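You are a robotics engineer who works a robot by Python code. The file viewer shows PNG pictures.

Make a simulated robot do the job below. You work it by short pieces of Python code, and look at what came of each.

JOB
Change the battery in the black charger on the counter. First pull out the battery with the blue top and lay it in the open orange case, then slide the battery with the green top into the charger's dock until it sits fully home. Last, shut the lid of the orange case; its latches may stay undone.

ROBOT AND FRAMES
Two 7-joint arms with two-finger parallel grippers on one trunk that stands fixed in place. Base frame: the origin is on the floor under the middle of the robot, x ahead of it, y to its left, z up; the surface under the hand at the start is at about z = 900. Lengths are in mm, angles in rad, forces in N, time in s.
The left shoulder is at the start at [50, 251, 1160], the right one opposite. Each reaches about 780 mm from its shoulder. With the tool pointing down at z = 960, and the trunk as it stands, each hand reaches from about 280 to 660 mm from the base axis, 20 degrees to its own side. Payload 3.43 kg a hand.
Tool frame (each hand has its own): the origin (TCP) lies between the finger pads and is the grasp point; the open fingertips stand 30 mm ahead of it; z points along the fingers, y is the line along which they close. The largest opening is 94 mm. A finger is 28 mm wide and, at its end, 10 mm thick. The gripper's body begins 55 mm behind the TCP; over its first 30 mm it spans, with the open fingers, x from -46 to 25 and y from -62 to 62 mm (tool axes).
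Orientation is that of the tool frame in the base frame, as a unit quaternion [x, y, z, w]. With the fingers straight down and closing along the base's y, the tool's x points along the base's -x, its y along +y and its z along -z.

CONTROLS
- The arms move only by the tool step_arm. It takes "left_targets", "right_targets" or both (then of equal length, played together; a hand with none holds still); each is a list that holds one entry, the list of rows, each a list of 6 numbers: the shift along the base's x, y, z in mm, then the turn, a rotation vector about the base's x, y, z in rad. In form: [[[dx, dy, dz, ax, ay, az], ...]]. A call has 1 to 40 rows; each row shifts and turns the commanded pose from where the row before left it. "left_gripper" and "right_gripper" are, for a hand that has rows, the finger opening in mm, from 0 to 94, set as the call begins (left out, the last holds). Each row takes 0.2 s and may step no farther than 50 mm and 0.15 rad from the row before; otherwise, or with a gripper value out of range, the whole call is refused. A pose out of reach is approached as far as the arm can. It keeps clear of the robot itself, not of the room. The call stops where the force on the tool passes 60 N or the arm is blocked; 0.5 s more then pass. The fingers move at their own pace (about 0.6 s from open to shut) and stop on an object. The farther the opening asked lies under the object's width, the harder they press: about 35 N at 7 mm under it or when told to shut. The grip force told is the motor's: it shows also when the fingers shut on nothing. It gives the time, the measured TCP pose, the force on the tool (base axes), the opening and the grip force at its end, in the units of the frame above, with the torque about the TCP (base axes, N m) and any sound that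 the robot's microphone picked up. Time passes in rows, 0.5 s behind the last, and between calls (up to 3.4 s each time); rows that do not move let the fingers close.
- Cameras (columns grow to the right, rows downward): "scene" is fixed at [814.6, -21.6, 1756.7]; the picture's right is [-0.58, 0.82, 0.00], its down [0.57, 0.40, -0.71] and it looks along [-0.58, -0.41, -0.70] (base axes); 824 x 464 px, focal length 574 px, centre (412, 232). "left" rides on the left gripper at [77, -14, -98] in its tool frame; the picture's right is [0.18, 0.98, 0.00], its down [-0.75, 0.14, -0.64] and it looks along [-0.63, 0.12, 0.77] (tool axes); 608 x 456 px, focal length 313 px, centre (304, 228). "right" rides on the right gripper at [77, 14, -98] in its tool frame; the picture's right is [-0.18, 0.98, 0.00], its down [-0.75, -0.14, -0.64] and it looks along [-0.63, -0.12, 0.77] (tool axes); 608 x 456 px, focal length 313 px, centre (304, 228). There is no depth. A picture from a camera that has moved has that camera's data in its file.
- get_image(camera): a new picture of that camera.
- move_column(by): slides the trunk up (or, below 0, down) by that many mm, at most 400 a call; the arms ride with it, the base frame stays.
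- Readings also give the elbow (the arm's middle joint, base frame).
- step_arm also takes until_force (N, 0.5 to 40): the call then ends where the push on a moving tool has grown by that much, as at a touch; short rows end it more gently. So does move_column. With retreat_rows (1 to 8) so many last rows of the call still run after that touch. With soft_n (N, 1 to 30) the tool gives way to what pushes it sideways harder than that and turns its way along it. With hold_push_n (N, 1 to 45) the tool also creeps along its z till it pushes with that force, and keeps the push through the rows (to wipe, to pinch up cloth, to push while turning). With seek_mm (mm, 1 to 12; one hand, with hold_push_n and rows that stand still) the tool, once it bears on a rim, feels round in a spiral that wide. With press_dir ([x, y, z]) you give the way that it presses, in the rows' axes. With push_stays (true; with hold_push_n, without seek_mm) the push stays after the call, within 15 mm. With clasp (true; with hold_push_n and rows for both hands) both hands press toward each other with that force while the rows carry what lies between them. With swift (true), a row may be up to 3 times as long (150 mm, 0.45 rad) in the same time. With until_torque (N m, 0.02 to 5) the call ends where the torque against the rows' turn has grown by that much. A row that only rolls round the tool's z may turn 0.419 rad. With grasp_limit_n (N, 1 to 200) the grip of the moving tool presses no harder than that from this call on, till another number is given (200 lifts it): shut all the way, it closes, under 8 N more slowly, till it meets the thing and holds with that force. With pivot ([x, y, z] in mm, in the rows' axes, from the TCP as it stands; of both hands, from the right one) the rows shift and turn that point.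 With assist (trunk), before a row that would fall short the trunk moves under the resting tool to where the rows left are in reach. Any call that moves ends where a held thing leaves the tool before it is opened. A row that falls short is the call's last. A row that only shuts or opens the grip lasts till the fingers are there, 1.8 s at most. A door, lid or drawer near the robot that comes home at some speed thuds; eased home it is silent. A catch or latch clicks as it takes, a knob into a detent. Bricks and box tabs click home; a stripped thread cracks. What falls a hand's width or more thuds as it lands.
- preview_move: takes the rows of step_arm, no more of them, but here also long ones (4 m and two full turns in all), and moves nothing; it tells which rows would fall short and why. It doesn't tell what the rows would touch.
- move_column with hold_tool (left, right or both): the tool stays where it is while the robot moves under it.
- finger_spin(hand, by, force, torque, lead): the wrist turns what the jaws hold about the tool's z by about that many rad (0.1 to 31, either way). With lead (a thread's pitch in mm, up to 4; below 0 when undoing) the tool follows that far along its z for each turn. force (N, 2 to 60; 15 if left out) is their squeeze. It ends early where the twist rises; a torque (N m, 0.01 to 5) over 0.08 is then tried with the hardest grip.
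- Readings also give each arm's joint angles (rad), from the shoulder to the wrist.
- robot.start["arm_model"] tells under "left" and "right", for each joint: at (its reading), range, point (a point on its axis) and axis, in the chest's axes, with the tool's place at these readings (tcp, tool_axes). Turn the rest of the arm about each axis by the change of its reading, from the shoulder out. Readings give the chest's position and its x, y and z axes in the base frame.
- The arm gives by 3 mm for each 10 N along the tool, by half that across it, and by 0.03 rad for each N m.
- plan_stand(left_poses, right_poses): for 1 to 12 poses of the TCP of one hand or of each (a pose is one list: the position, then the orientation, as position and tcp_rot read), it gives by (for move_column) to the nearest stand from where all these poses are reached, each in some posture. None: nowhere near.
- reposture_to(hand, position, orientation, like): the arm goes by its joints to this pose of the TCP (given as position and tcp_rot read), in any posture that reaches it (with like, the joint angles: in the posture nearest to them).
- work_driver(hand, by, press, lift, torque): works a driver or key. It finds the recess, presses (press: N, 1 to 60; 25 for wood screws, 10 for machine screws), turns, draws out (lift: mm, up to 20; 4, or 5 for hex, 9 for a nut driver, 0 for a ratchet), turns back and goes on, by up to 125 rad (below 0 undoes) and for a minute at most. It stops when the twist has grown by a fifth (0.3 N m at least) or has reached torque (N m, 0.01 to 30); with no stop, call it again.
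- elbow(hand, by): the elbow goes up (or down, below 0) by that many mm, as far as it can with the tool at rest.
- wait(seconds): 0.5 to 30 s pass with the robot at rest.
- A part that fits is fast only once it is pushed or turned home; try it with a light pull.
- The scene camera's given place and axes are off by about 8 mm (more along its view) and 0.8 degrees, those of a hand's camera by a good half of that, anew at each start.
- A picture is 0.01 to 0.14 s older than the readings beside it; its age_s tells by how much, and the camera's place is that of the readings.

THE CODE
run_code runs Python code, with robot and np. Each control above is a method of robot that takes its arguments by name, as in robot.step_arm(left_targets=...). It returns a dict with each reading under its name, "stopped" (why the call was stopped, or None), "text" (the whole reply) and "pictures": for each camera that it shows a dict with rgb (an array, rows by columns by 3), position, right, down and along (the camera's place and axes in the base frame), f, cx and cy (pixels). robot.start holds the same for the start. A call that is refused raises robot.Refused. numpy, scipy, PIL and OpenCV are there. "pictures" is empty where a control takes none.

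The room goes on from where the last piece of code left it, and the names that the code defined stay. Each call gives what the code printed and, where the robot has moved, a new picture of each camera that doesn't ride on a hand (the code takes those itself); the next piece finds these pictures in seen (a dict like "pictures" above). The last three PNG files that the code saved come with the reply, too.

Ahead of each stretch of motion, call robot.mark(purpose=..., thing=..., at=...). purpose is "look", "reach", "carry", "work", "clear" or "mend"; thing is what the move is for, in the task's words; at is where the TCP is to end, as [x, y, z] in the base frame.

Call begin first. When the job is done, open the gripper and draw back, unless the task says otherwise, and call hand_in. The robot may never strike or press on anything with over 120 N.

Request:
begin()

```text
The code runs in /workdir/runs/start0.
time_s: 0.0
left_position: [275.0, -43.6, 1357.1]
left_tcp_rot: [0.0, 1.0, 0.0, 0.0]
left_force: [0.2, 0.0, -0.3]
left_wrist_torque: [0.0, 0.0, 0.0]
left_finger_gap: 94.0
left_gripper_force: 0.0
left_joint angles: [2.588, -0.105, -1.524, 0.97, -0.625, 2.011, -1.813]
left_elbow: [205.6, 199.2, 1411.0]
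right_position: [276.5, -292.4, 1357.3]
right_tcp_rot: [-0.001, 1.0, 0.001, 0.0]
right_force: [-0.3, 0.3, 0.7]
right_wrist_torque: [0.0, -0.01, 0.03]
right_finger_gap: 93.7
right_gripper_force: 0.1
right_joint angles: [0.042, 2.519, 0.653, 1.524, -0.504, 2.011, -2.601]
right_elbow: [53.8, -414.1, 1408.9]
trunk travel left (down, up): [-375.0, 57.0]
chest position: [-0.8, 0.2, 1159.9]
chest axes: [[1.0, 0.0, 0.0], [0.0, 1.0, 0.0], [0.0, 0.0, 1.0]]
at 0 s; pictures: scene
```

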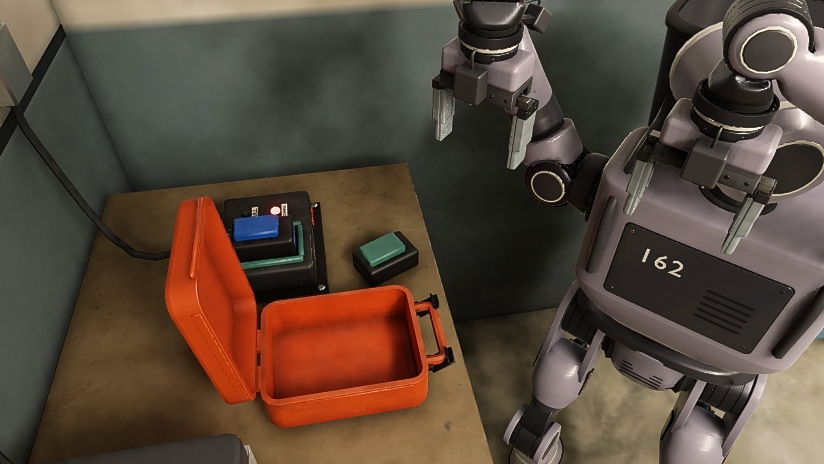

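```python
from PIL import Image
import json
print({k:(v if k not in('pictures',) else None) for k,v in robot.start.items() if k not in ('text',)})
pics={}
for c in ['scene','left','right']:
    r=robot.get_image(camera=c)
    p=r['pictures'][c]; pics[c]=p
    print(c,{k:v for k,v in p.items() if k!='rgb'})
im=Image.fromarray(pics['scene']['rgb'].astype(np.uint8))
im.crop((150,160,480,440)).resize((1320,1120),Image.LANCZOS).save('s.png')
Image.fromarray(pics['left']['rgb']).resize((1216,912),Image.LANCZOS).save('l.png')
Image.fromarray(pics['right']['rgb']).resize((1216,912),Image.LANCZOS).save('r.png')
```

```text
{'stopped': None, 'time_s': 0.0, 'left_position': [275.0, -43.6, 1357.1], 'left_tcp_rot': [0.0, 1.0, 0.0, 0.0], 'left_force': [0.2, 0.0, -0.3], 'left_wrist_torque': [0.0, 0.0, 0.0], 'left_finger_gap': 94.0, 'left_gripper_force': 0.0, 'left_joint angles': [2.588, -0.105, -1.524, 0.97, -0.625, 2.011, -1.813], 'left_elbow': [205.6, 199.2, 1411.0], 'right_position': [276.5, -292.4, 1357.3], 'right_tcp_rot': [-0.001, 1.0, 0.001, 0.0], 'right_force': [-0.3, 0.3, 0.7], 'right_wrist_torque': [0.0, -0.01, 0.03], 'right_finger_gap': 93.7, 'right_gripper_force': 0.1, 'right_joint angles': [0.042, 2.519, 0.653, 1.524, -0.504, 2.011, -2.601], 'right_elbow': [53.8, -414.1, 1408.9], 'trunk travel left (down, up)': [-375.0, 57.0], 'chest position': [-0.8, 0.2, 1159.9], 'chest axes': [[1.0, 0.0, 0.0], [0.0, 1.0, 0.0], [0.0, 0.0, 1.0]], 'pictures': None, 'arm_model': {'left': {'at': [2.58815, -0.10472, -1.52385, 0.97005, -0.62483, 2.00992, -1.81305], 'range': [[-1.15192, 2.96706], [-0.40143, 2.56563], [-2.56563, 2.56563], [0.03491, 2.51327], [-2.86234, 2.86234], [-2.00713, 2.00713], [-3.00197, 3.00197]], 'point': [[50.0, 186.7, 0.0], [50.0, 251.1, 0.0], [96.7, 241.8, 75.5], [203.7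, 200.2, 250.5], [233.4, 128.7, 304.4], [275.9, -43.3, 387.7], [275.9, -43.3, 332.7]], 'axis': [[0.0, -1.0, 0.0], [-0.8508, 0.0, 0.5256], [-0.5227, 0.1045, -0.8461], [0.8472, -0.0467, -0.5292], [-0.2173, 0.8785, -0.4254], [0.9707, 0.2402, 0.0002], [-0.0003, 0.0003, 1.0]], 'slides': [False, False, False, False, False, False, False], 'tcp': [276.0, -43.4, 197.7], 'tool_axes': [[-1.0, -0.0002, -0.0003], [-0.0002, 1.0, -0.0003], [0.0003, -0.0003, -1.0]]}, 'right': {'at': [0.04189, 2.51921, 0.65293, 1.5228, -0.5044, 2.00992, -2.60141], 'range': [[-1.15192, 2.96706], [-0.40143, 2.56563], [-2.56563, 2.56563], [0.03491, 2.51327], [-2.86234, 2.86234], [-2.00713, 2.00713], [-3.00197, 3.00197]], 'point': [[50.0, -186.7, 0.0], [50.0, -251.1, 0.0], [47.0, -303.2, 72.5], [55.5, -414.7, 249.3], [125.6, -384.0, 304.4], [277.6, -292.9, 387.8], [277.6, -292.9, 332.8]], 'axis': [[0.0, -1.0, 0.0], [-0.9991, 0.0, -0.0419], [-0.034, -0.5829, 0.8118], [-0.6264, 0.6454, 0.4372], [0.7762, 0.4651, 0.4256], [-0.5139, 0.8578, -0.0001], [0.0005, 0.0001, -1.0]], 'slides': [False, False, False, False, False, False, False], 'tcp': [277.7, -292.9, 197.8], 'tool_axes': [[-1.0, 0.0005, -0.0005], [0.0005, 1.0, 0.0001], [0.0005, 0.0001, -1.0]]}}}
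scene {'position': array([ 814.6,  -21.6, 1756.7]), 'right': array([-0.5758,  0.8176,  0.    ]), 'down': array([ 0.5716,  0.4026, -0.715 ]), 'along': array([-0.5846, -0.4117, -0.6991]), 'f': 573.6, 'cx': 412.0, 'cy': 232.0, 'age_s': 0.096}
left {'position': array([ 197.8,  -56.7, 1456.3]), 'right': array([-0.1853,  0.9827, -0.0015]), 'down': array([0.7524, 0.1429, 0.6431]), 'along': array([ 0.6322,  0.118 , -0.7658]), 'f': 313.4, 'cx': 304.0, 'cy': 228.0, 'age_s': 0.027}
right {'position': array([ 201.1, -278. , 1455.9]), 'right': array([ 1.845e-01,  9.828e-01, -6.000e-04]), 'down': array([ 0.7531, -0.1409,  0.6425]), 'along': array([ 0.6314, -0.119 , -0.7662]), 'f': 313.4, 'cx': 304.0, 'cy': 228.0, 'age_s': 0.051}
at 0 s; pictures: s.png, l.png, r.png
```

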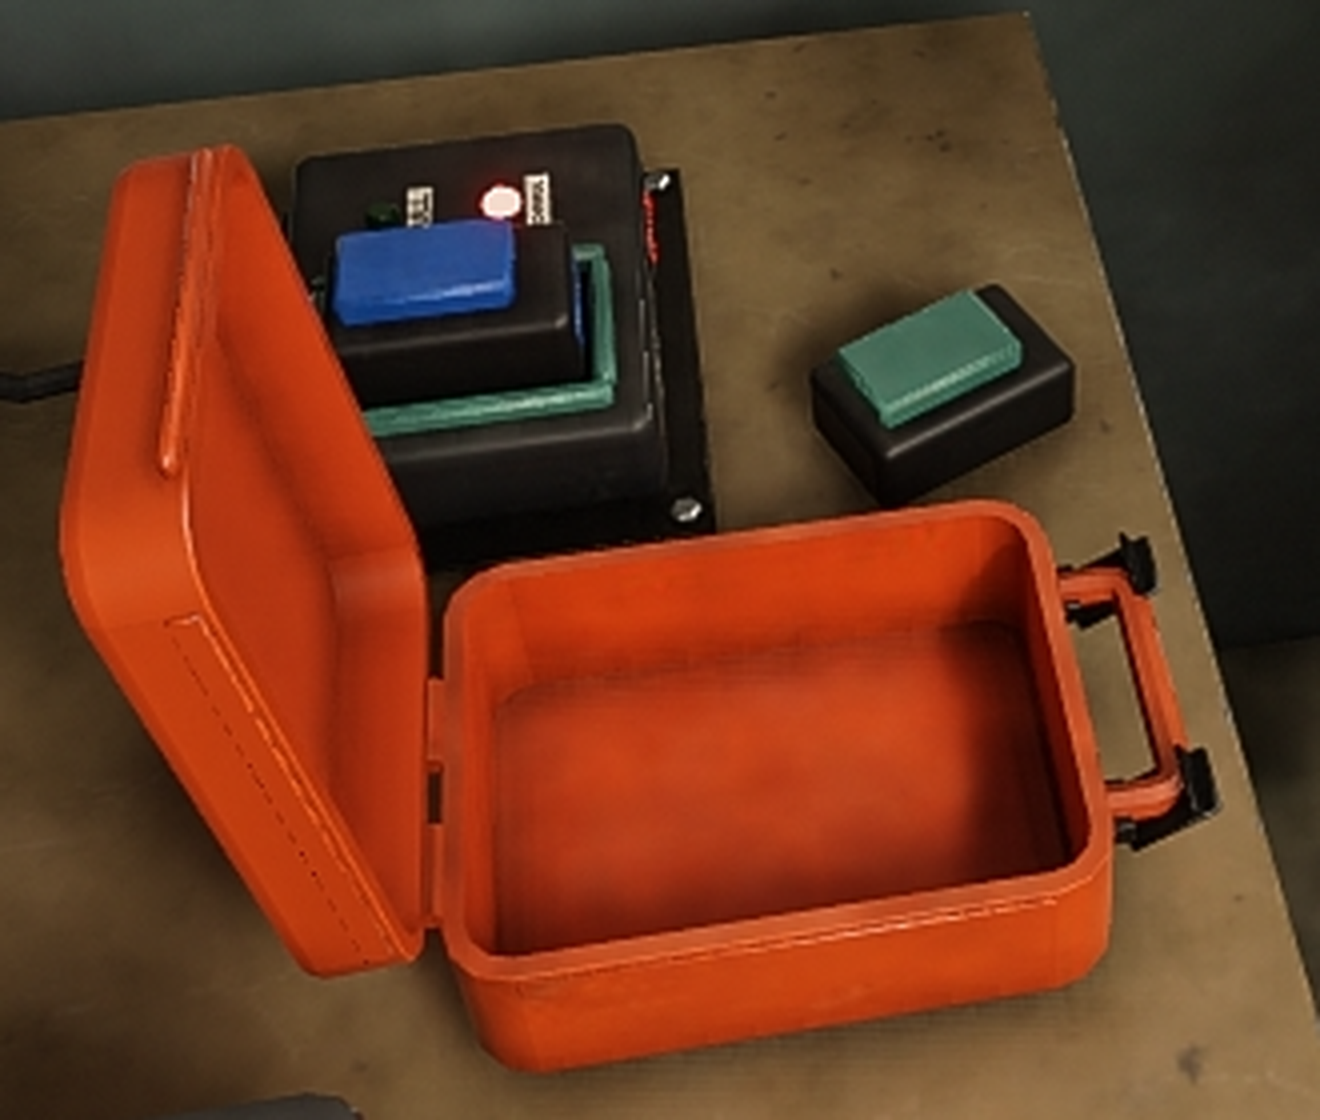

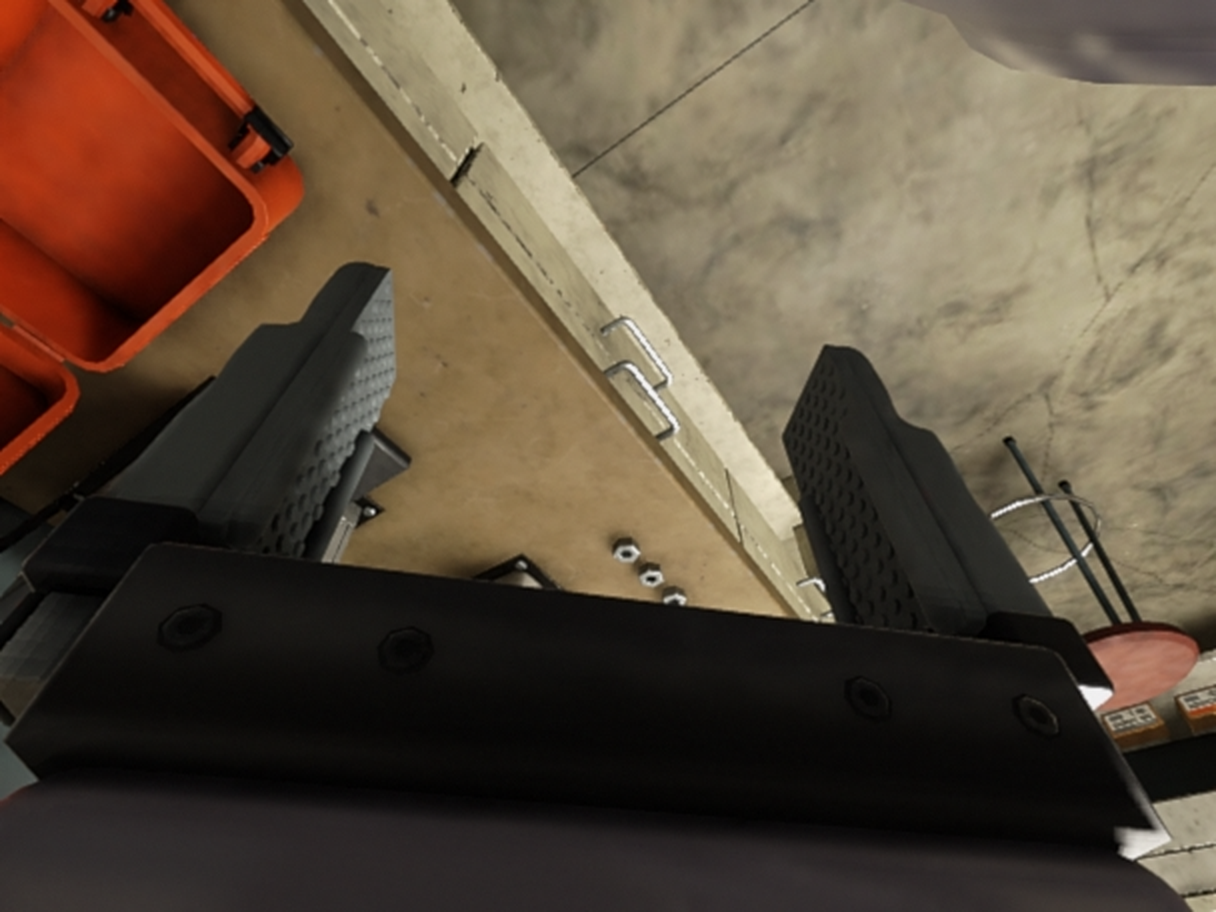

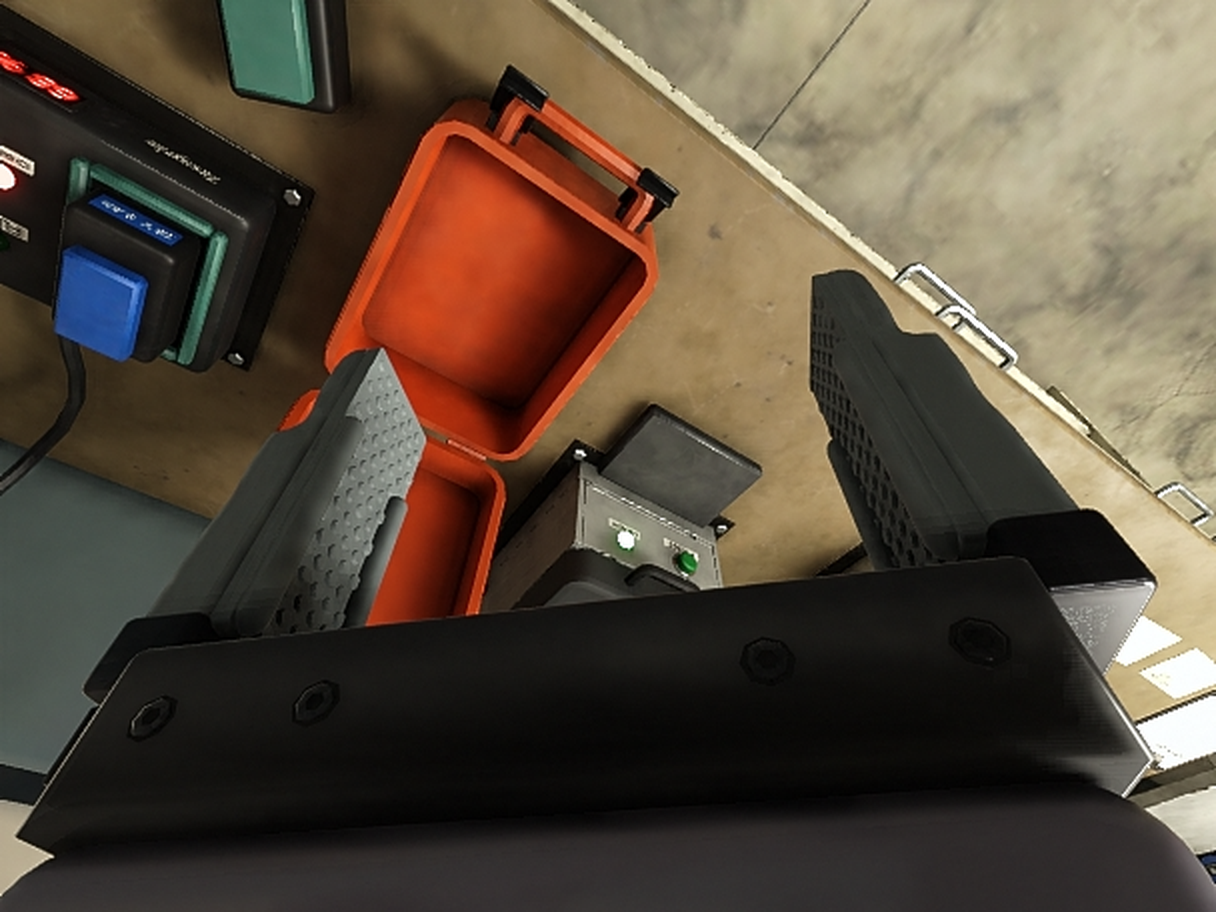

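```python
from PIL import ImageDraw
from scipy.spatial.transform import Rotation as Rot
def zoom(p,box,s,name,grid=10,gamma=1.0):
    a=p['rgb'].astype(float)/255
    im=Image.fromarray((a**gamma*255).astype(np.uint8)).crop(box)
    im=im.resize(((box[2]-box[0])*s,(box[3]-box[1])*s),Image.BICUBIC)
    d=ImageDraw.Draw(im)
    if grid:
        for x in range((box[0]//grid+1)*grid,box[2],grid):
            d.line([((x-box[0])*s,0),((x-box[0])*s,8)],fill=(255,255,0)); d.text(((x-box[0])*s+2,8),str(x),fill=(255,255,0))
        for y in range((box[1]//grid+1)*grid,box[3],grid):
            d.line([(0,(y-box[1])*s),(8,(y-box[1])*s)],fill=(255,255,0)); d.text((10,(y-box[1])*s-5),str(y),fill=(255,255,0))
    im.save(name); return im
def ray(p,u,v):
    d=p['along']+p['right']*(u-p['cx'])/p['f']+p['down']*(v-p['cy'])/p['f']
    return np.array(p['position'],float),d/np.linalg.norm(d)
def onz(p,u,v,z):
    o,d=ray(p,u,v); return o+d*(z-o[2])/d[2]
def proj(p,X):
    q=np.array(X,float)-p['position']; z=q@p['along']
    return np.array([p['cx']+p['f']*(q@p['right'])/z,p['cy']+p['f']*(q@p['down'])/z])
def tri(*obs):
    A=np.zeros((3,3));b=np.zeros(3)
    rs=[ray(*o) for o in obs]
    for o,d in rs:
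        M=np.eye(3)-np.outer(d,d);A+=M;b+=M@o
    X=np.linalg.solve(A,b)
    return X.round(1),[round(float(np.linalg.norm(np.cross(X-o,d))),1) for o,d in rs]
S0,L0,R0=pics['scene'],pics['left'],pics['right']
zoom(S0,(215,180,335,310),9,'s.png',gamma=0.6)
zoom(R0,(0,0,190,200),6,'r.png',gamma=0.6)
zoom(S0,(340,220,430,300),12,'g.png',gamma=0.6)
```

```text
at 0 s; pictures: s.png, r.png, g.png
```

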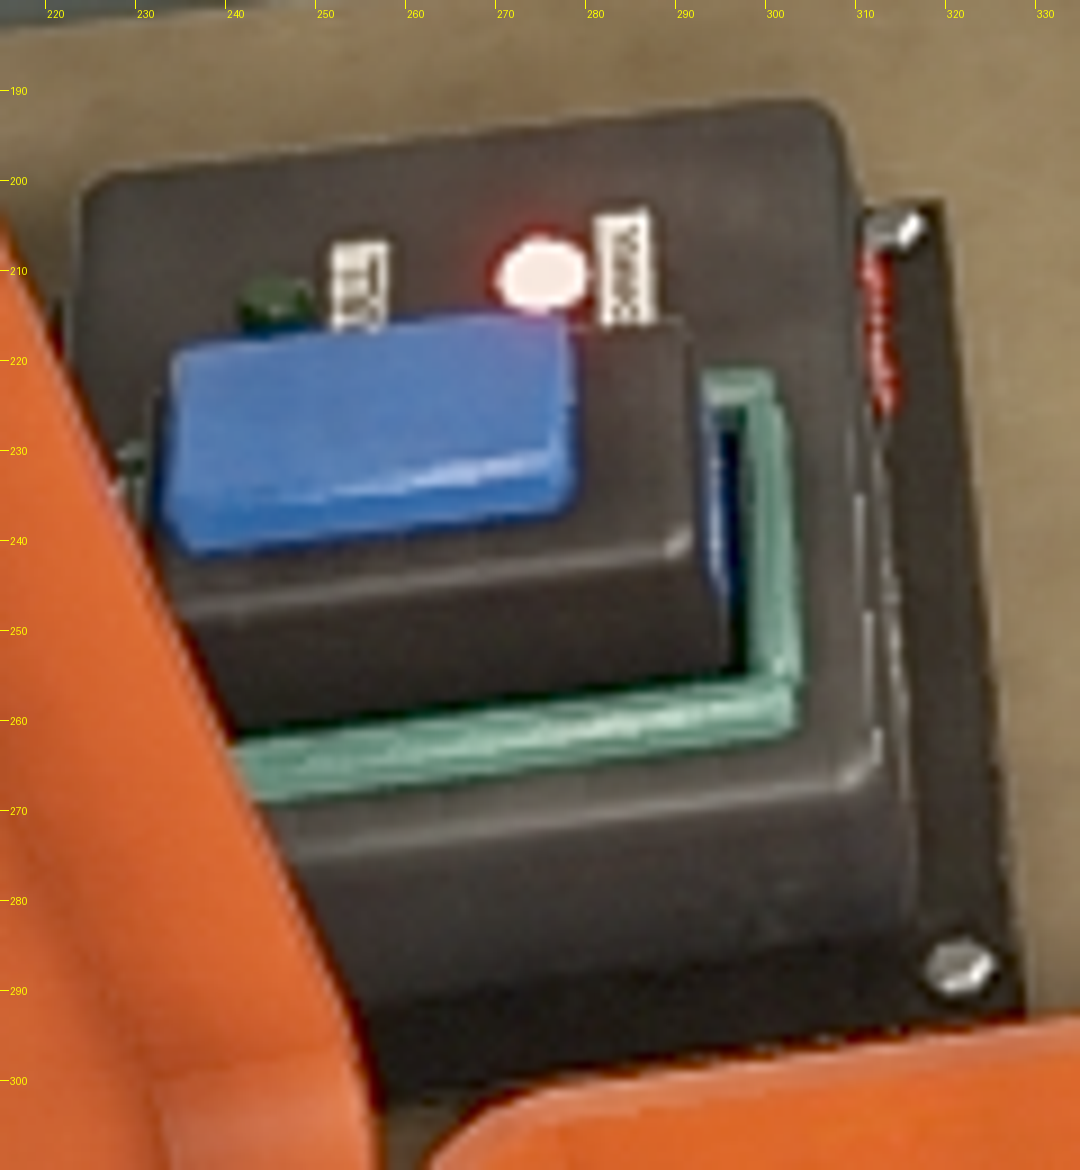

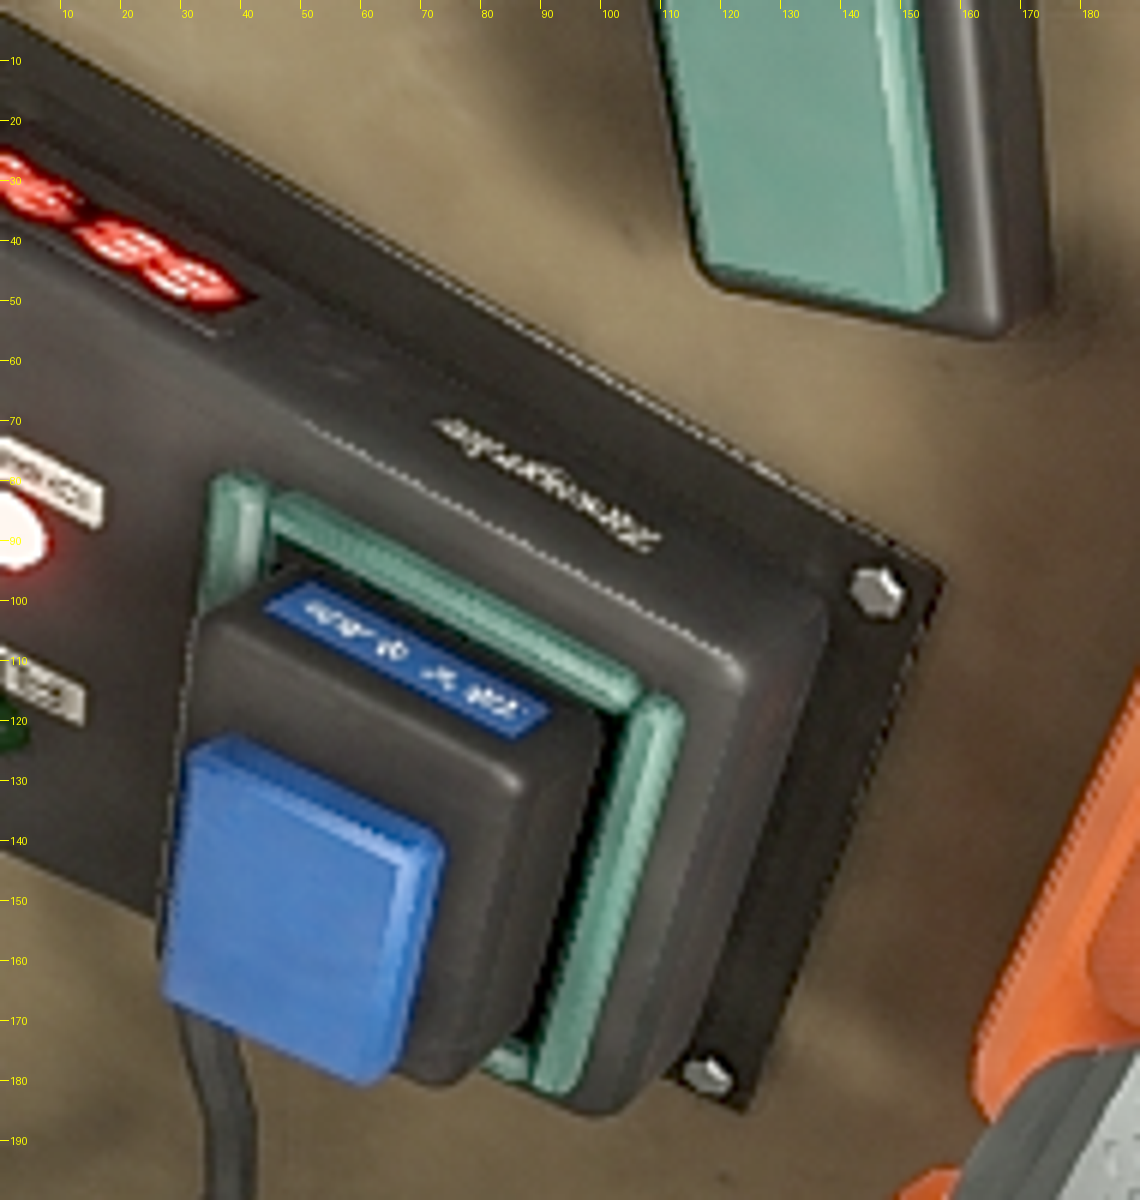

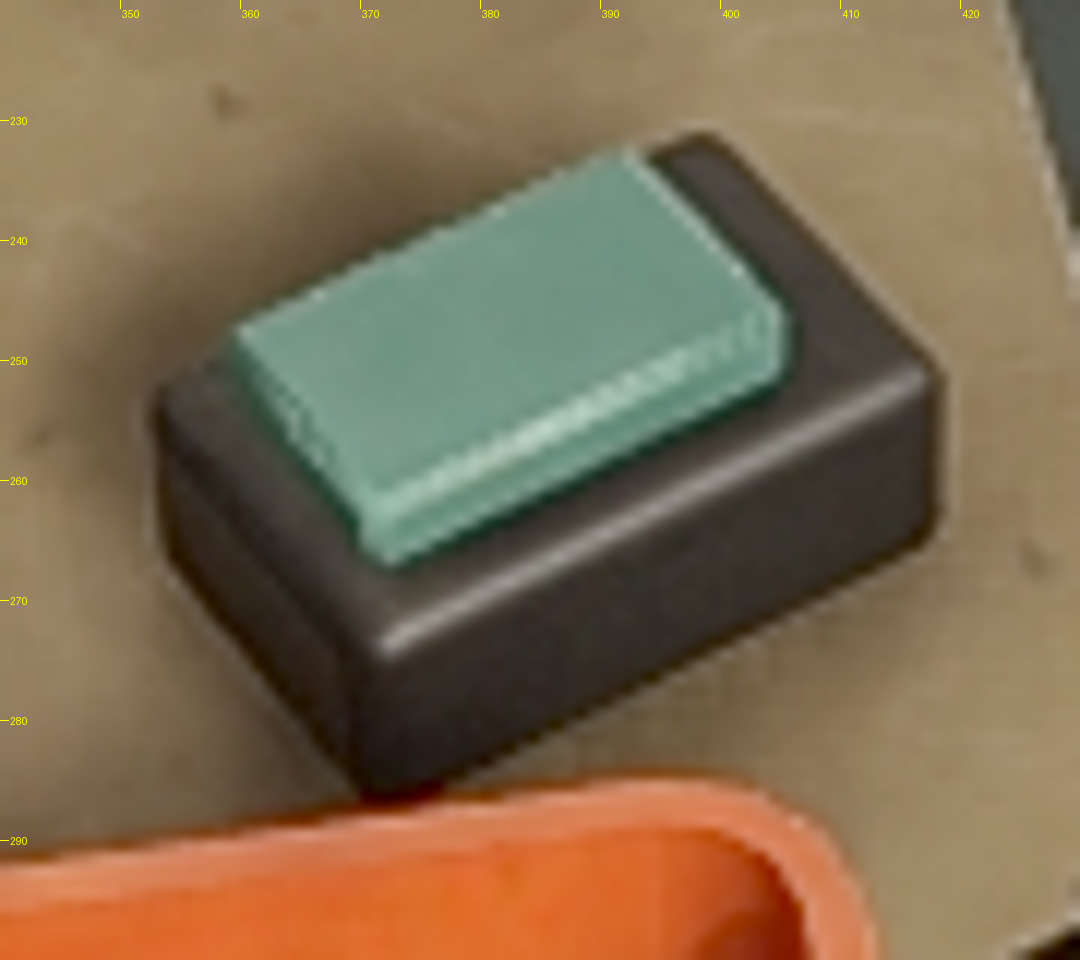

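```python
M={'bolt':((321.5,287.3),(146,98.5)),
'lamp':((275.3,210.3),(1,88)),
'blue fr(case side)':((277,230.5),(68.5,143)),
'blue fr(far)':((276.5,215.3),(32,126)),
'blue back(case side)':((233.5,236),(61,179)),
'blue back(far)':((234.5,219),(27.5,165)),
'body fr case':((290.5,240.3),(85.5,130)),
'rim fr case':((301.5,257),(109.5,119)),
'rim fr far':((299,222),(39,81)),
'charger fr':((311,265.5),(122.5,111.5)),
'green back case':((371.3,262.5),(151,49)),
'green back far':((360,247.5),(117.5,44)),
'gbody':((372,273.5),(165.5,53)),
}
for k,(a,b) in M.items(): print(k,tri((S0,*a),(R0,*b)))
zoom(S0,(150,180,480,440),4,'s.png',grid=20)
zoom(R0,(130,10,400,320),4,'r.png',grid=20,gamma=.8)
zoom(L0,(0,0,220,260),4,'l.png',grid=20,gamma=.8)
```

```text
bolt (array([ 324.4, -580.8,  897.9]), [1.7, 1.7])
lamp (array([ 256.7, -759.7,  955.5]), [2.4, 2.4])
blue fr(case side) (array([ 336.4, -663. , 1015.9]), [1.2, 1.2])
blue fr(far) (array([ 303.9, -698.7, 1012.5]), [0.4, 0.4])
blue back(case side) (array([ 391.2, -720.1, 1012.7]), [1.8, 1.8])
blue back(far) (array([ 358.4, -753.9, 1012.9]), [1.2, 1.2])
body fr case (array([ 328.3, -640.5,  996.7]), [1.1, 1.1])
rim fr case (array([ 328.2, -618. ,  964.3]), [1.8, 1.8])
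rim fr far (array([ 257.9, -690.7,  961. ]), [2.1, 2.1])
charger fr (array([ 324.7, -600. ,  949.3]), [1.2, 1.2])
green back case (array([ 251.3, -512.1,  947.6]), [1.4, 1.4])
green back far (array([ 236.2, -552.3,  952.7]), [0.7, 0.7])
gbody (array([ 262. , -501.9,  931.6]), [2.5, 2.5])
at 0 s; pictures: s.png, r.png, l.png
```

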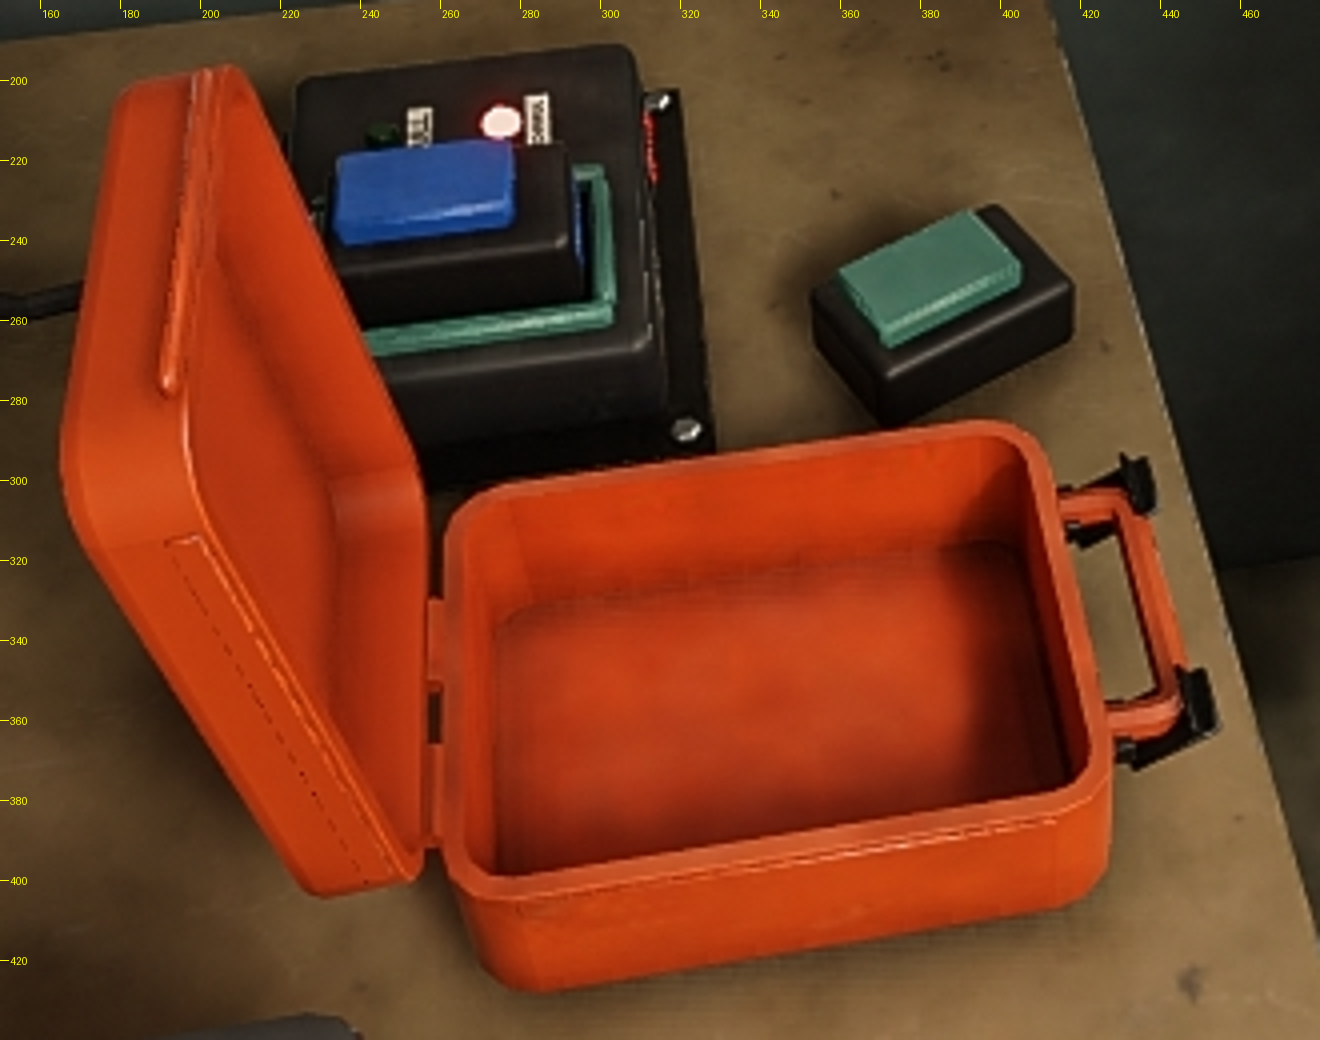

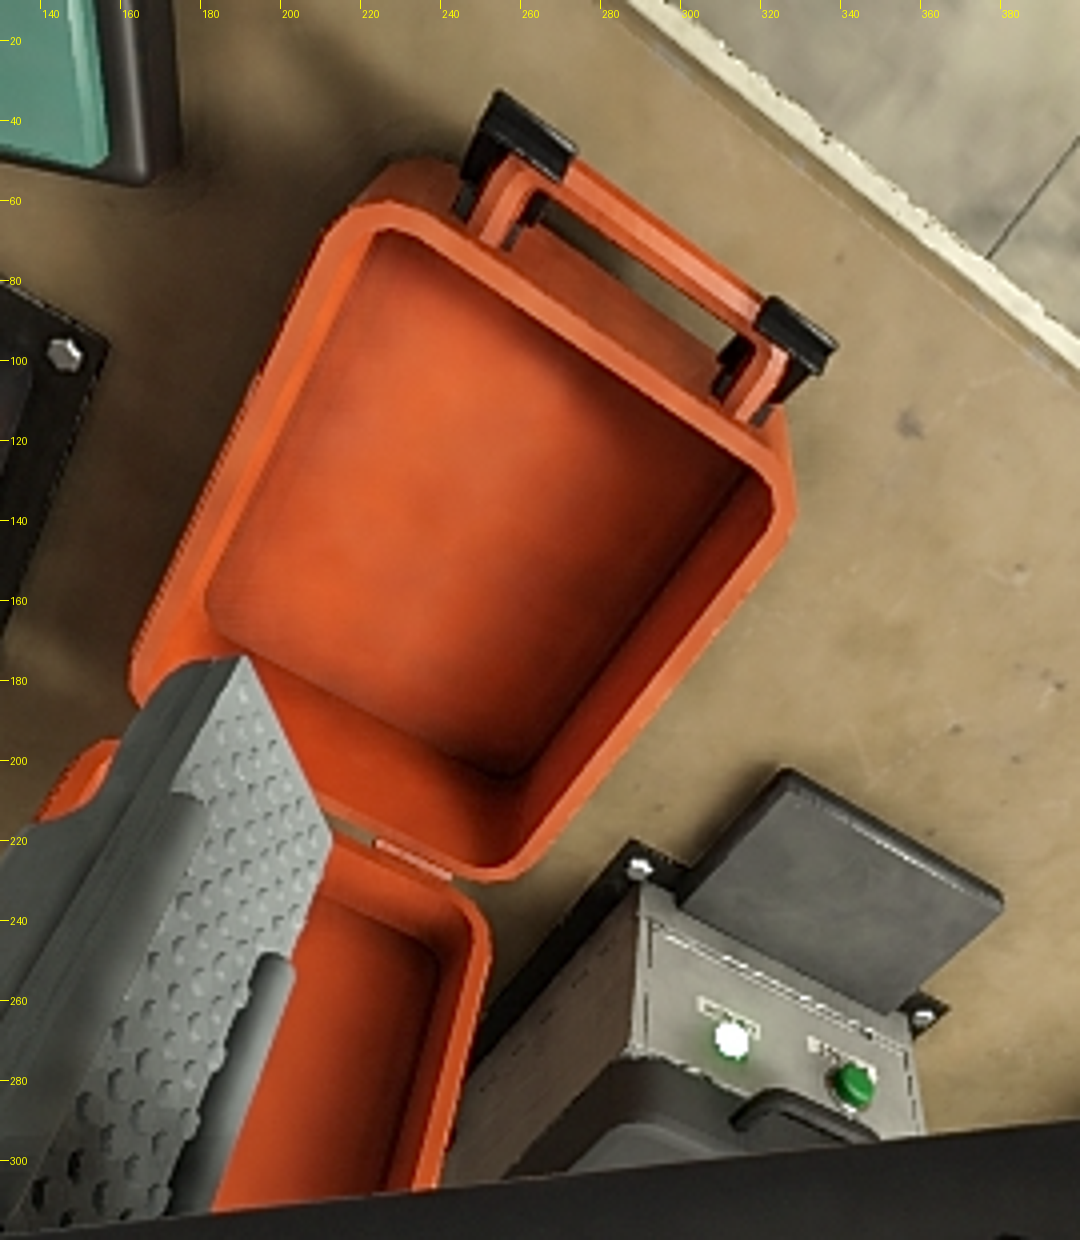

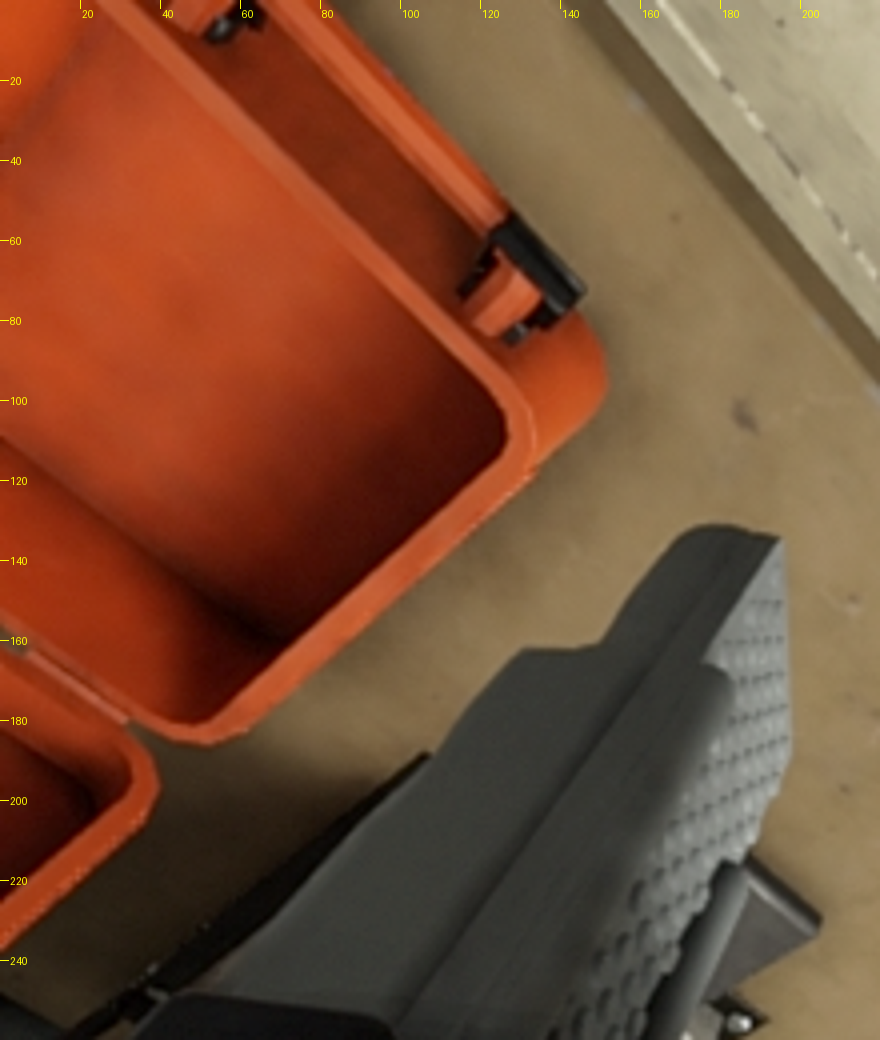

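```python
print('spot',tri((S0,447.3,425.8),(R0,357.3,116.3),(L0,186,104)))
print('spot SR',tri((S0,447.3,425.8),(R0,357.3,116.3)))
print('spot SL',tri((S0,447.3,425.8),(L0,186,104)))
print('spot LR',tri((R0,357.3,116.3),(L0,186,104)))
print('hinge left end',tri((S0,258.5,391.5),(R0,242.5,229.3),(L0,32,180)))
print('latch L tip',tri((S0,454,361),(R0,338.5,96),(L0,146,73)))
print('latch R tip',tri((S0,435.5,293.5),(R0,254.8,32.5)))
print('rim FL',tri((S0,424.5,376),(R0,326,135),(L0,130,107)))
print('rim FR',tri((S0,405.5,289),(R0,223,64.5)))
print('rim BL',tri((S0,269,400),(R0,254,228),(L0,50,183)))
print('rim BR',tri((S0,266,307),(R0,166,180)))
for nm,uv in dict(FL=(424.5,376),FR=(405.5,289),BL=(269,400),BR=(266,307)).items(): print(nm,onz(S0,*uv,965))
print('floor FR',tri((S0,403,316),(R0,225,70)), 'BR',tri((S0,276,335),(R0,182,164)))
for uv in [(408,163),(492,463),(108,195),(30,463)]: print(onz(S0,*uv,897))
for nm,uv in dict(a=(371.3,262.5),b=(360,247.5),c=(392.3,232.5),d=(404.5,246.5)).items(): print('green',nm,onz(S0,*uv,950))
for nm,uv in dict(a=(372,273.5),b=(353.5,253.5),c=(399,231.5),d=(417.3,251)).items(): print('gbody',nm,onz(S0,*uv,934))
for nm,uv in dict(a=(371.5,287.5),b=(354,267),d=(417.7,264.5)).items(): print('gbot',nm,onz(S0,*uv,897))
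```

```text
spot (array([ 422.4, -225.7,  895.3]), [2.6, 3.2, 2.2])
spot SR (array([ 423.6, -225.1,  897. ]), [2.6, 2.6])
spot SL (array([ 421.9, -228.3,  891.1]), [0.6, 0.6])
spot LR (array([ 417.8, -223.6,  905.2]), [1.4, 1.4])
hinge left end (array([ 576.9, -475.6,  974.9]), [2.3, 1.3, 3.2])
latch L tip (array([ 357.8, -258. ,  969.9]), [2.9, 2.7, 1.2])
latch R tip (array([ 257.7, -358.9,  967.7]), [3.4, 3.4])
rim FL (array([ 410.5, -283.2,  976.1]), [1.6, 1.8, 3.0])
rim FR (array([ 284.6, -409. ,  973.7]), [0.1, 0.1])
rim BL (array([ 578.8, -451. ,  973.6]), [0.4, 1.1, 0.9])
rim BR (array([ 451. , -585.5,  962. ]), [3.9, 3.9])
FL [ 405.81831573 -285.45098648  965.        ]
FR [ 278.74100329 -413.21682327  965.        ]
BL [ 576.14621387 -455.23176859  965.        ]
BR [ 451.70572778 -588.12899065  965.        ]
floor FR (array([ 300.2, -414.7,  915.5]), [9.8, 9.8]) BR (array([ 455.1, -575. ,  895.3]), [1.4, 1.4])
[ -95.93608081 -674.80738448  897.        ]
[ 435.97257394 -139.64827318  897.        ]
[  398.15870186 -1168.32428734   897.        ]
[ 839.91052721 -713.21491193  897.        ]
green a [ 252.79134195 -512.22412514  950.        ]
green b [ 234.12239181 -554.90113538  950.        ]
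green c [ 163.99716591 -528.21095398  950.        ]
green d [ 181.7456021  -485.27001991  950.        ]
gbody a [ 263.35266927 -503.26462181  934.        ]
gbody b [ 242.88008993 -565.60250729  934.        ]
gbody c [ 140.81347821 -528.75923242  934.        ]
gbody d [ 164.68132799 -466.43448029  934.        ]
gbot a [ 267.8183174  -503.29597417  897.        ]
gbot b [ 245.69427553 -565.39602664  897.        ]
gbot d [ 166.07471579 -464.18754113  897.        ]
at 0 s; pictures: none, as the robot has not moved
```

```python
TH=np.radians(-45.0)
U=np.array([np.cos(TH),np.sin(TH),0]);V=np.array([-np.sin(TH),np.cos(TH),0]);Z=np.array([0,0,1.])
def W(u,v,z): return U*u+V*v+Z*z
def C(X): X=np.array(X,float); return np.array([X@U,X@V,X[2]]).round(1)
DOWN=Rot.from_quat([0,1,0,0])
def ori(yaw_deg,pitch_deg=0):
    # pitch>0: fingers lean forward (away from the robot)
    return Rot.from_euler('z',yaw_deg,degrees=True)*Rot.from_euler('y',-pitch_deg,degrees=True)*DOWN
state=dict(robot.start)
def pose(h='right'): return np.array(state[h+'_position'],float),Rot.from_quat(state[h+'_tcp_rot'])
from scipy.interpolate import PchipInterpolator
def path(wps,h='right',vmax=42,wmax=0.12,start=None,ease=True,nmin=2):
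    p0,r0=start if start is not None else pose(h)
    P=[p0]+[np.array(w[0],float) for w in wps]; Rr=[r0]+[w[1] for w in wps]
    RV=[(r*r0.inv()).as_rotvec() for r in Rr]
    s=[0]
    for i in range(1,len(P)):
        s.append(s[-1]+max(np.linalg.norm(P[i]-P[i-1])/vmax,(Rr[i]*Rr[i-1].inv()).magnitude()/wmax,1e-3))
    f=PchipInterpolator(s,np.hstack([P,RV]))
    ss=np.linspace(0,s[-1],400); Q=f(ss)
    d=np.maximum(np.linalg.norm(np.diff(Q[:,:3],axis=0),axis=1)/vmax,np.linalg.norm(np.diff(Q[:,3:],axis=0),axis=1)/wmax)+1e-9
    L=np.r_[0,np.cumsum(d)]
    n=nmin
    while True:
        w=np.ones(n)
        if ease:
            for i,a in enumerate([0.4,0.75]):
                if i<n: w[i]=min(w[i],a); w[n-1-i]=min(w[n-1-i],a)
        if w.sum()>=L[-1]: break
        n+=1
    t=np.r_[0,np.cumsum(w)]/w.sum()*L[-1]
    q=f(np.interp(t,L,ss))
    rows=[]
    for a,b in zip(q[:-1],q[1:]):
        rows.append([float(x) for x in np.r_[b[:3]-a[:3],(Rot.from_rotvec(b[3:])*Rot.from_rotvec(a[3:]).inv()).as_rotvec()]])
    return rows
def show(r,h='right'):
    R_=Rot.from_quat(r[h+'_tcp_rot']).as_matrix()
    print('t',r['time_s'],'stopped',r['stopped'],'pos',r[h+'_position'],'uvz',C(r[h+'_position']),'yaw %.2f'%np.degrees(np.arctan2(R_[1,1],R_[0,1])-np.pi/2),'z',R_[:,2].round(3),'F',r[h+'_force'],'Fuvz',C(r[h+'_force']),'T',r[h+'_wrist_torque'],'gap',r[h+'_finger_gap'],'grip',r[h+'_gripper_force'],'elbow',r[h+'_elbow'],'q',r[h+'_joint angles'],'chest',r['chest position'])
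    for k in r:
        if 'sound' in k: print(k,r[k])
def go(rows,h='right',grip=None,**kw):
    a={h+'_targets':[rows]}
    if grip is not None: a[h+'_gripper']=grip
    r=robot.step_arm(**a,**kw); state.update(r); show(r,h); return r
def snap(c): return robot.get_image(camera=c)['pictures'][c]
def onplane(p,u,v,n,d):
    o,r=ray(p,u,v); return o+r*(d-o@n)/(r@n)
for nm,uv,vv in [('lid rimL tip',(197,305),93),('lid topL tip',(167,305),93),('lid rimL hinge',(252,397),93),('lid topL hinge',(229,403),93),('lid rimR tip',(209,197),-93),('lid topR tip',(181,202),-93)]:
    print(nm,C(onplane(S0,*uv,V,vv)))
print(C([342,-704,0]))
rows=path([(W(735,-257,1100),ori(-45))])
print(len(rows)); print(robot.preview_move(right_targets=[rows+[[0,0,-50,0,0,0]]*2])['text'])
```

```text
lid rimL tip [ 771.4   93.  1214. ]
lid topL tip [ 804.   93. 1221.]
lid rimL hinge [749.1  93.  992.8]
lid topL hinge [783.6  93.  986. ]
lid rimR tip [ 768.8  -93.  1225.7]
lid topR tip [ 808.   -93.  1222.2]
[ 739.6 -256.     0. ]
14
every row is in reach
at 0 s; pictures: scene
```

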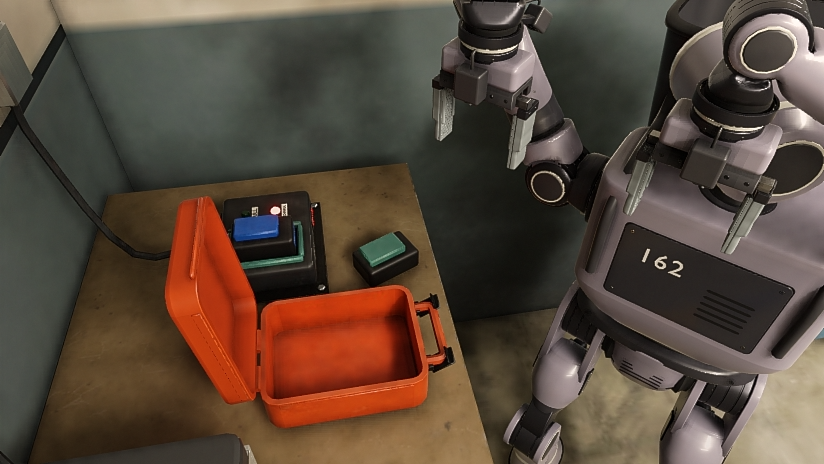

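```python
robot.mark(purpose='reach',thing='battery with the blue top',at=[float(x) for x in W(739,-257,1005)])
r=go(path([(W(735,-257,1100),ori(-45))]),grip=94)
R1=snap('right'); zoom(R1,(0,0,608,456),2,'r.png',grid=40,gamma=.7)
```

```text
t 3.3 stopped None pos [339.9, -702.3, 1100.7] uvz [ 736.9 -256.3 1100.7] yaw -45.28 z [-0.     0.004 -1.   ] F [-0.9, -0.8, -0.5] Fuvz [-0.1 -1.2 -0.5] T [0.0, 0.0, 0.02] gap 93.7 grip 0.0 elbow [115.5, -520.4, 1267.9] q [-0.4, 1.995, 0.122, 0.826, -1.079, 1.623, -2.972] chest [-0.7, 0.2, 1160.1]
at 3 s; pictures: scene, r.png
```

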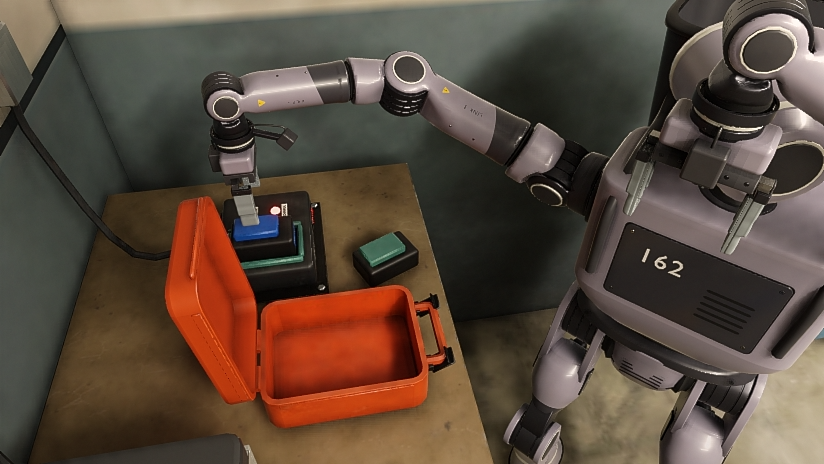

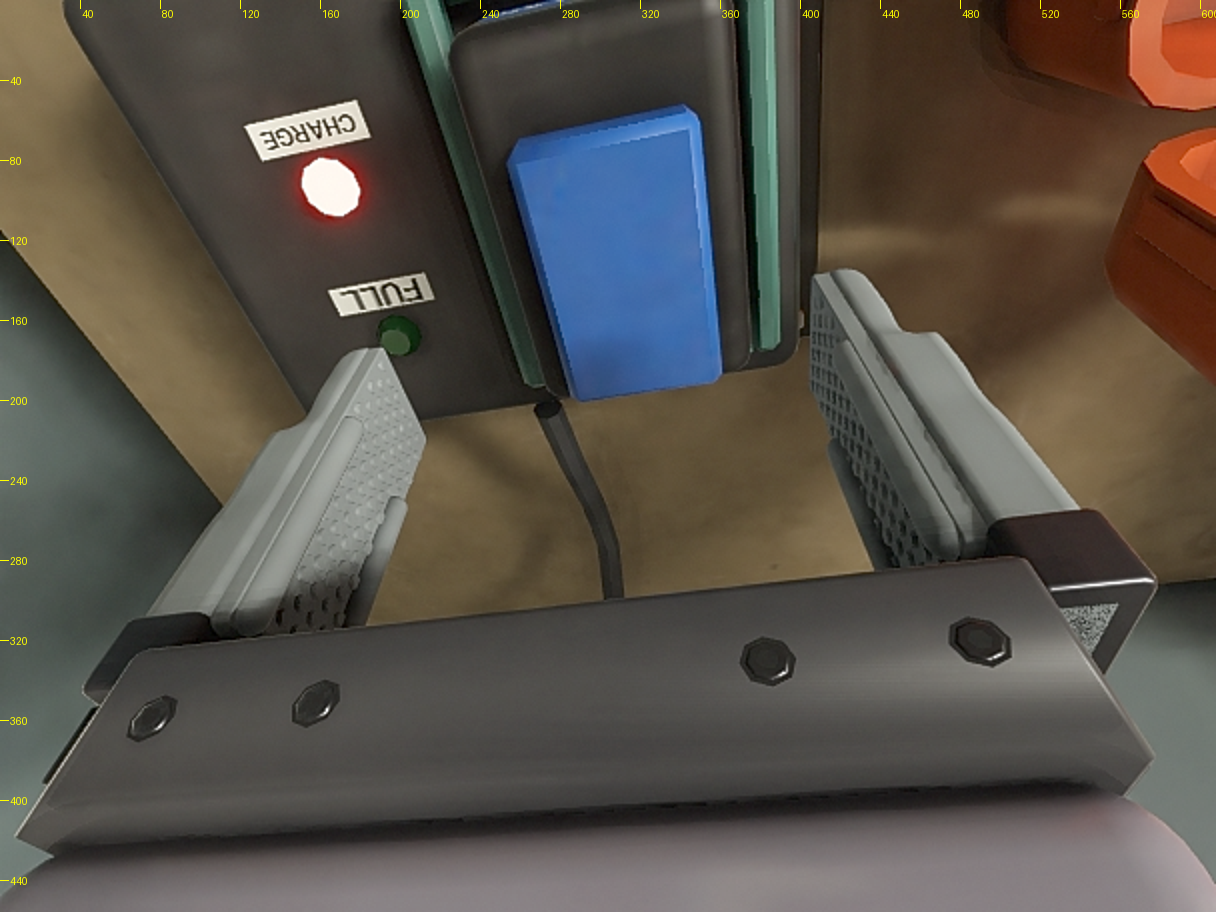

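```python
p,R_=pose()
for x in (14,-14):
    for y in (-47,47):
        print(x,y,proj(R1,p+R_.apply([x,y,30])).round(1))
zoom(R1,(190,0,420,230),5,'r.png',grid=10,gamma=.7)
def ortho(p,z,u0,u1,v0,v1,s=5,gamma=.7,name='o.png',grid=10):
    import cv2
    uu=u1-(np.arange(int((u1-u0)*s))+.5)/s; vv=v1-(np.arange(int((v1-v0)*s))+.5)/s
    A,B=np.meshgrid(uu,vv,indexing='ij')
    X=A[...,None]*U+B[...,None]*V+z*Z-p['position']
    d=X@p['along']
    mx=(p['cx']+p['f']*(X@p['right'])/d-.5).astype(np.float32);my=(p['cy']+p['f']*(X@p['down'])/d-.5).astype(np.float32)
    a=cv2.remap(p['rgb'],mx,my,cv2.INTER_CUBIC)
    im=Image.fromarray(((a/255.)**gamma*255).astype(np.uint8)); d=ImageDraw.Draw(im)
    for u in range(int(np.ceil(u0/grid)*grid),int(u1),grid):
        y=(u1-u)*s; d.line([(0,y),(10,y)],fill=(255,255,0)); d.text((12,y-5),str(u),fill=(255,255,0))
    for v in range(int(np.ceil(v0/grid)*grid),int(v1),grid):
        x=(v1-v)*s; d.line([(x,0),(x,10)],fill=(255,255,0)); d.text((x-10,12),str(v),fill=(255,255,0))
    if name: im.save(name)
    return im
ortho(R1,1013,660,820,-340,-180,6)
print(tri((S0,275.3,210.3),(R1,165,93.5)),tri((R0,1,88),(R1,165,93.5)))
```

```text
14 -47 [199.5 170. ]
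14 47 [409.  133.7]
-14 -47 [221.  217.3]
-14 47 [407.5 188.8]
(array([ 253.2, -760.1,  954.7]), [3.7, 3.7]) (array([ 254.2, -751.9,  962. ]), [2.2, 2.2])
at 3 s; pictures: r.png, o.png
```

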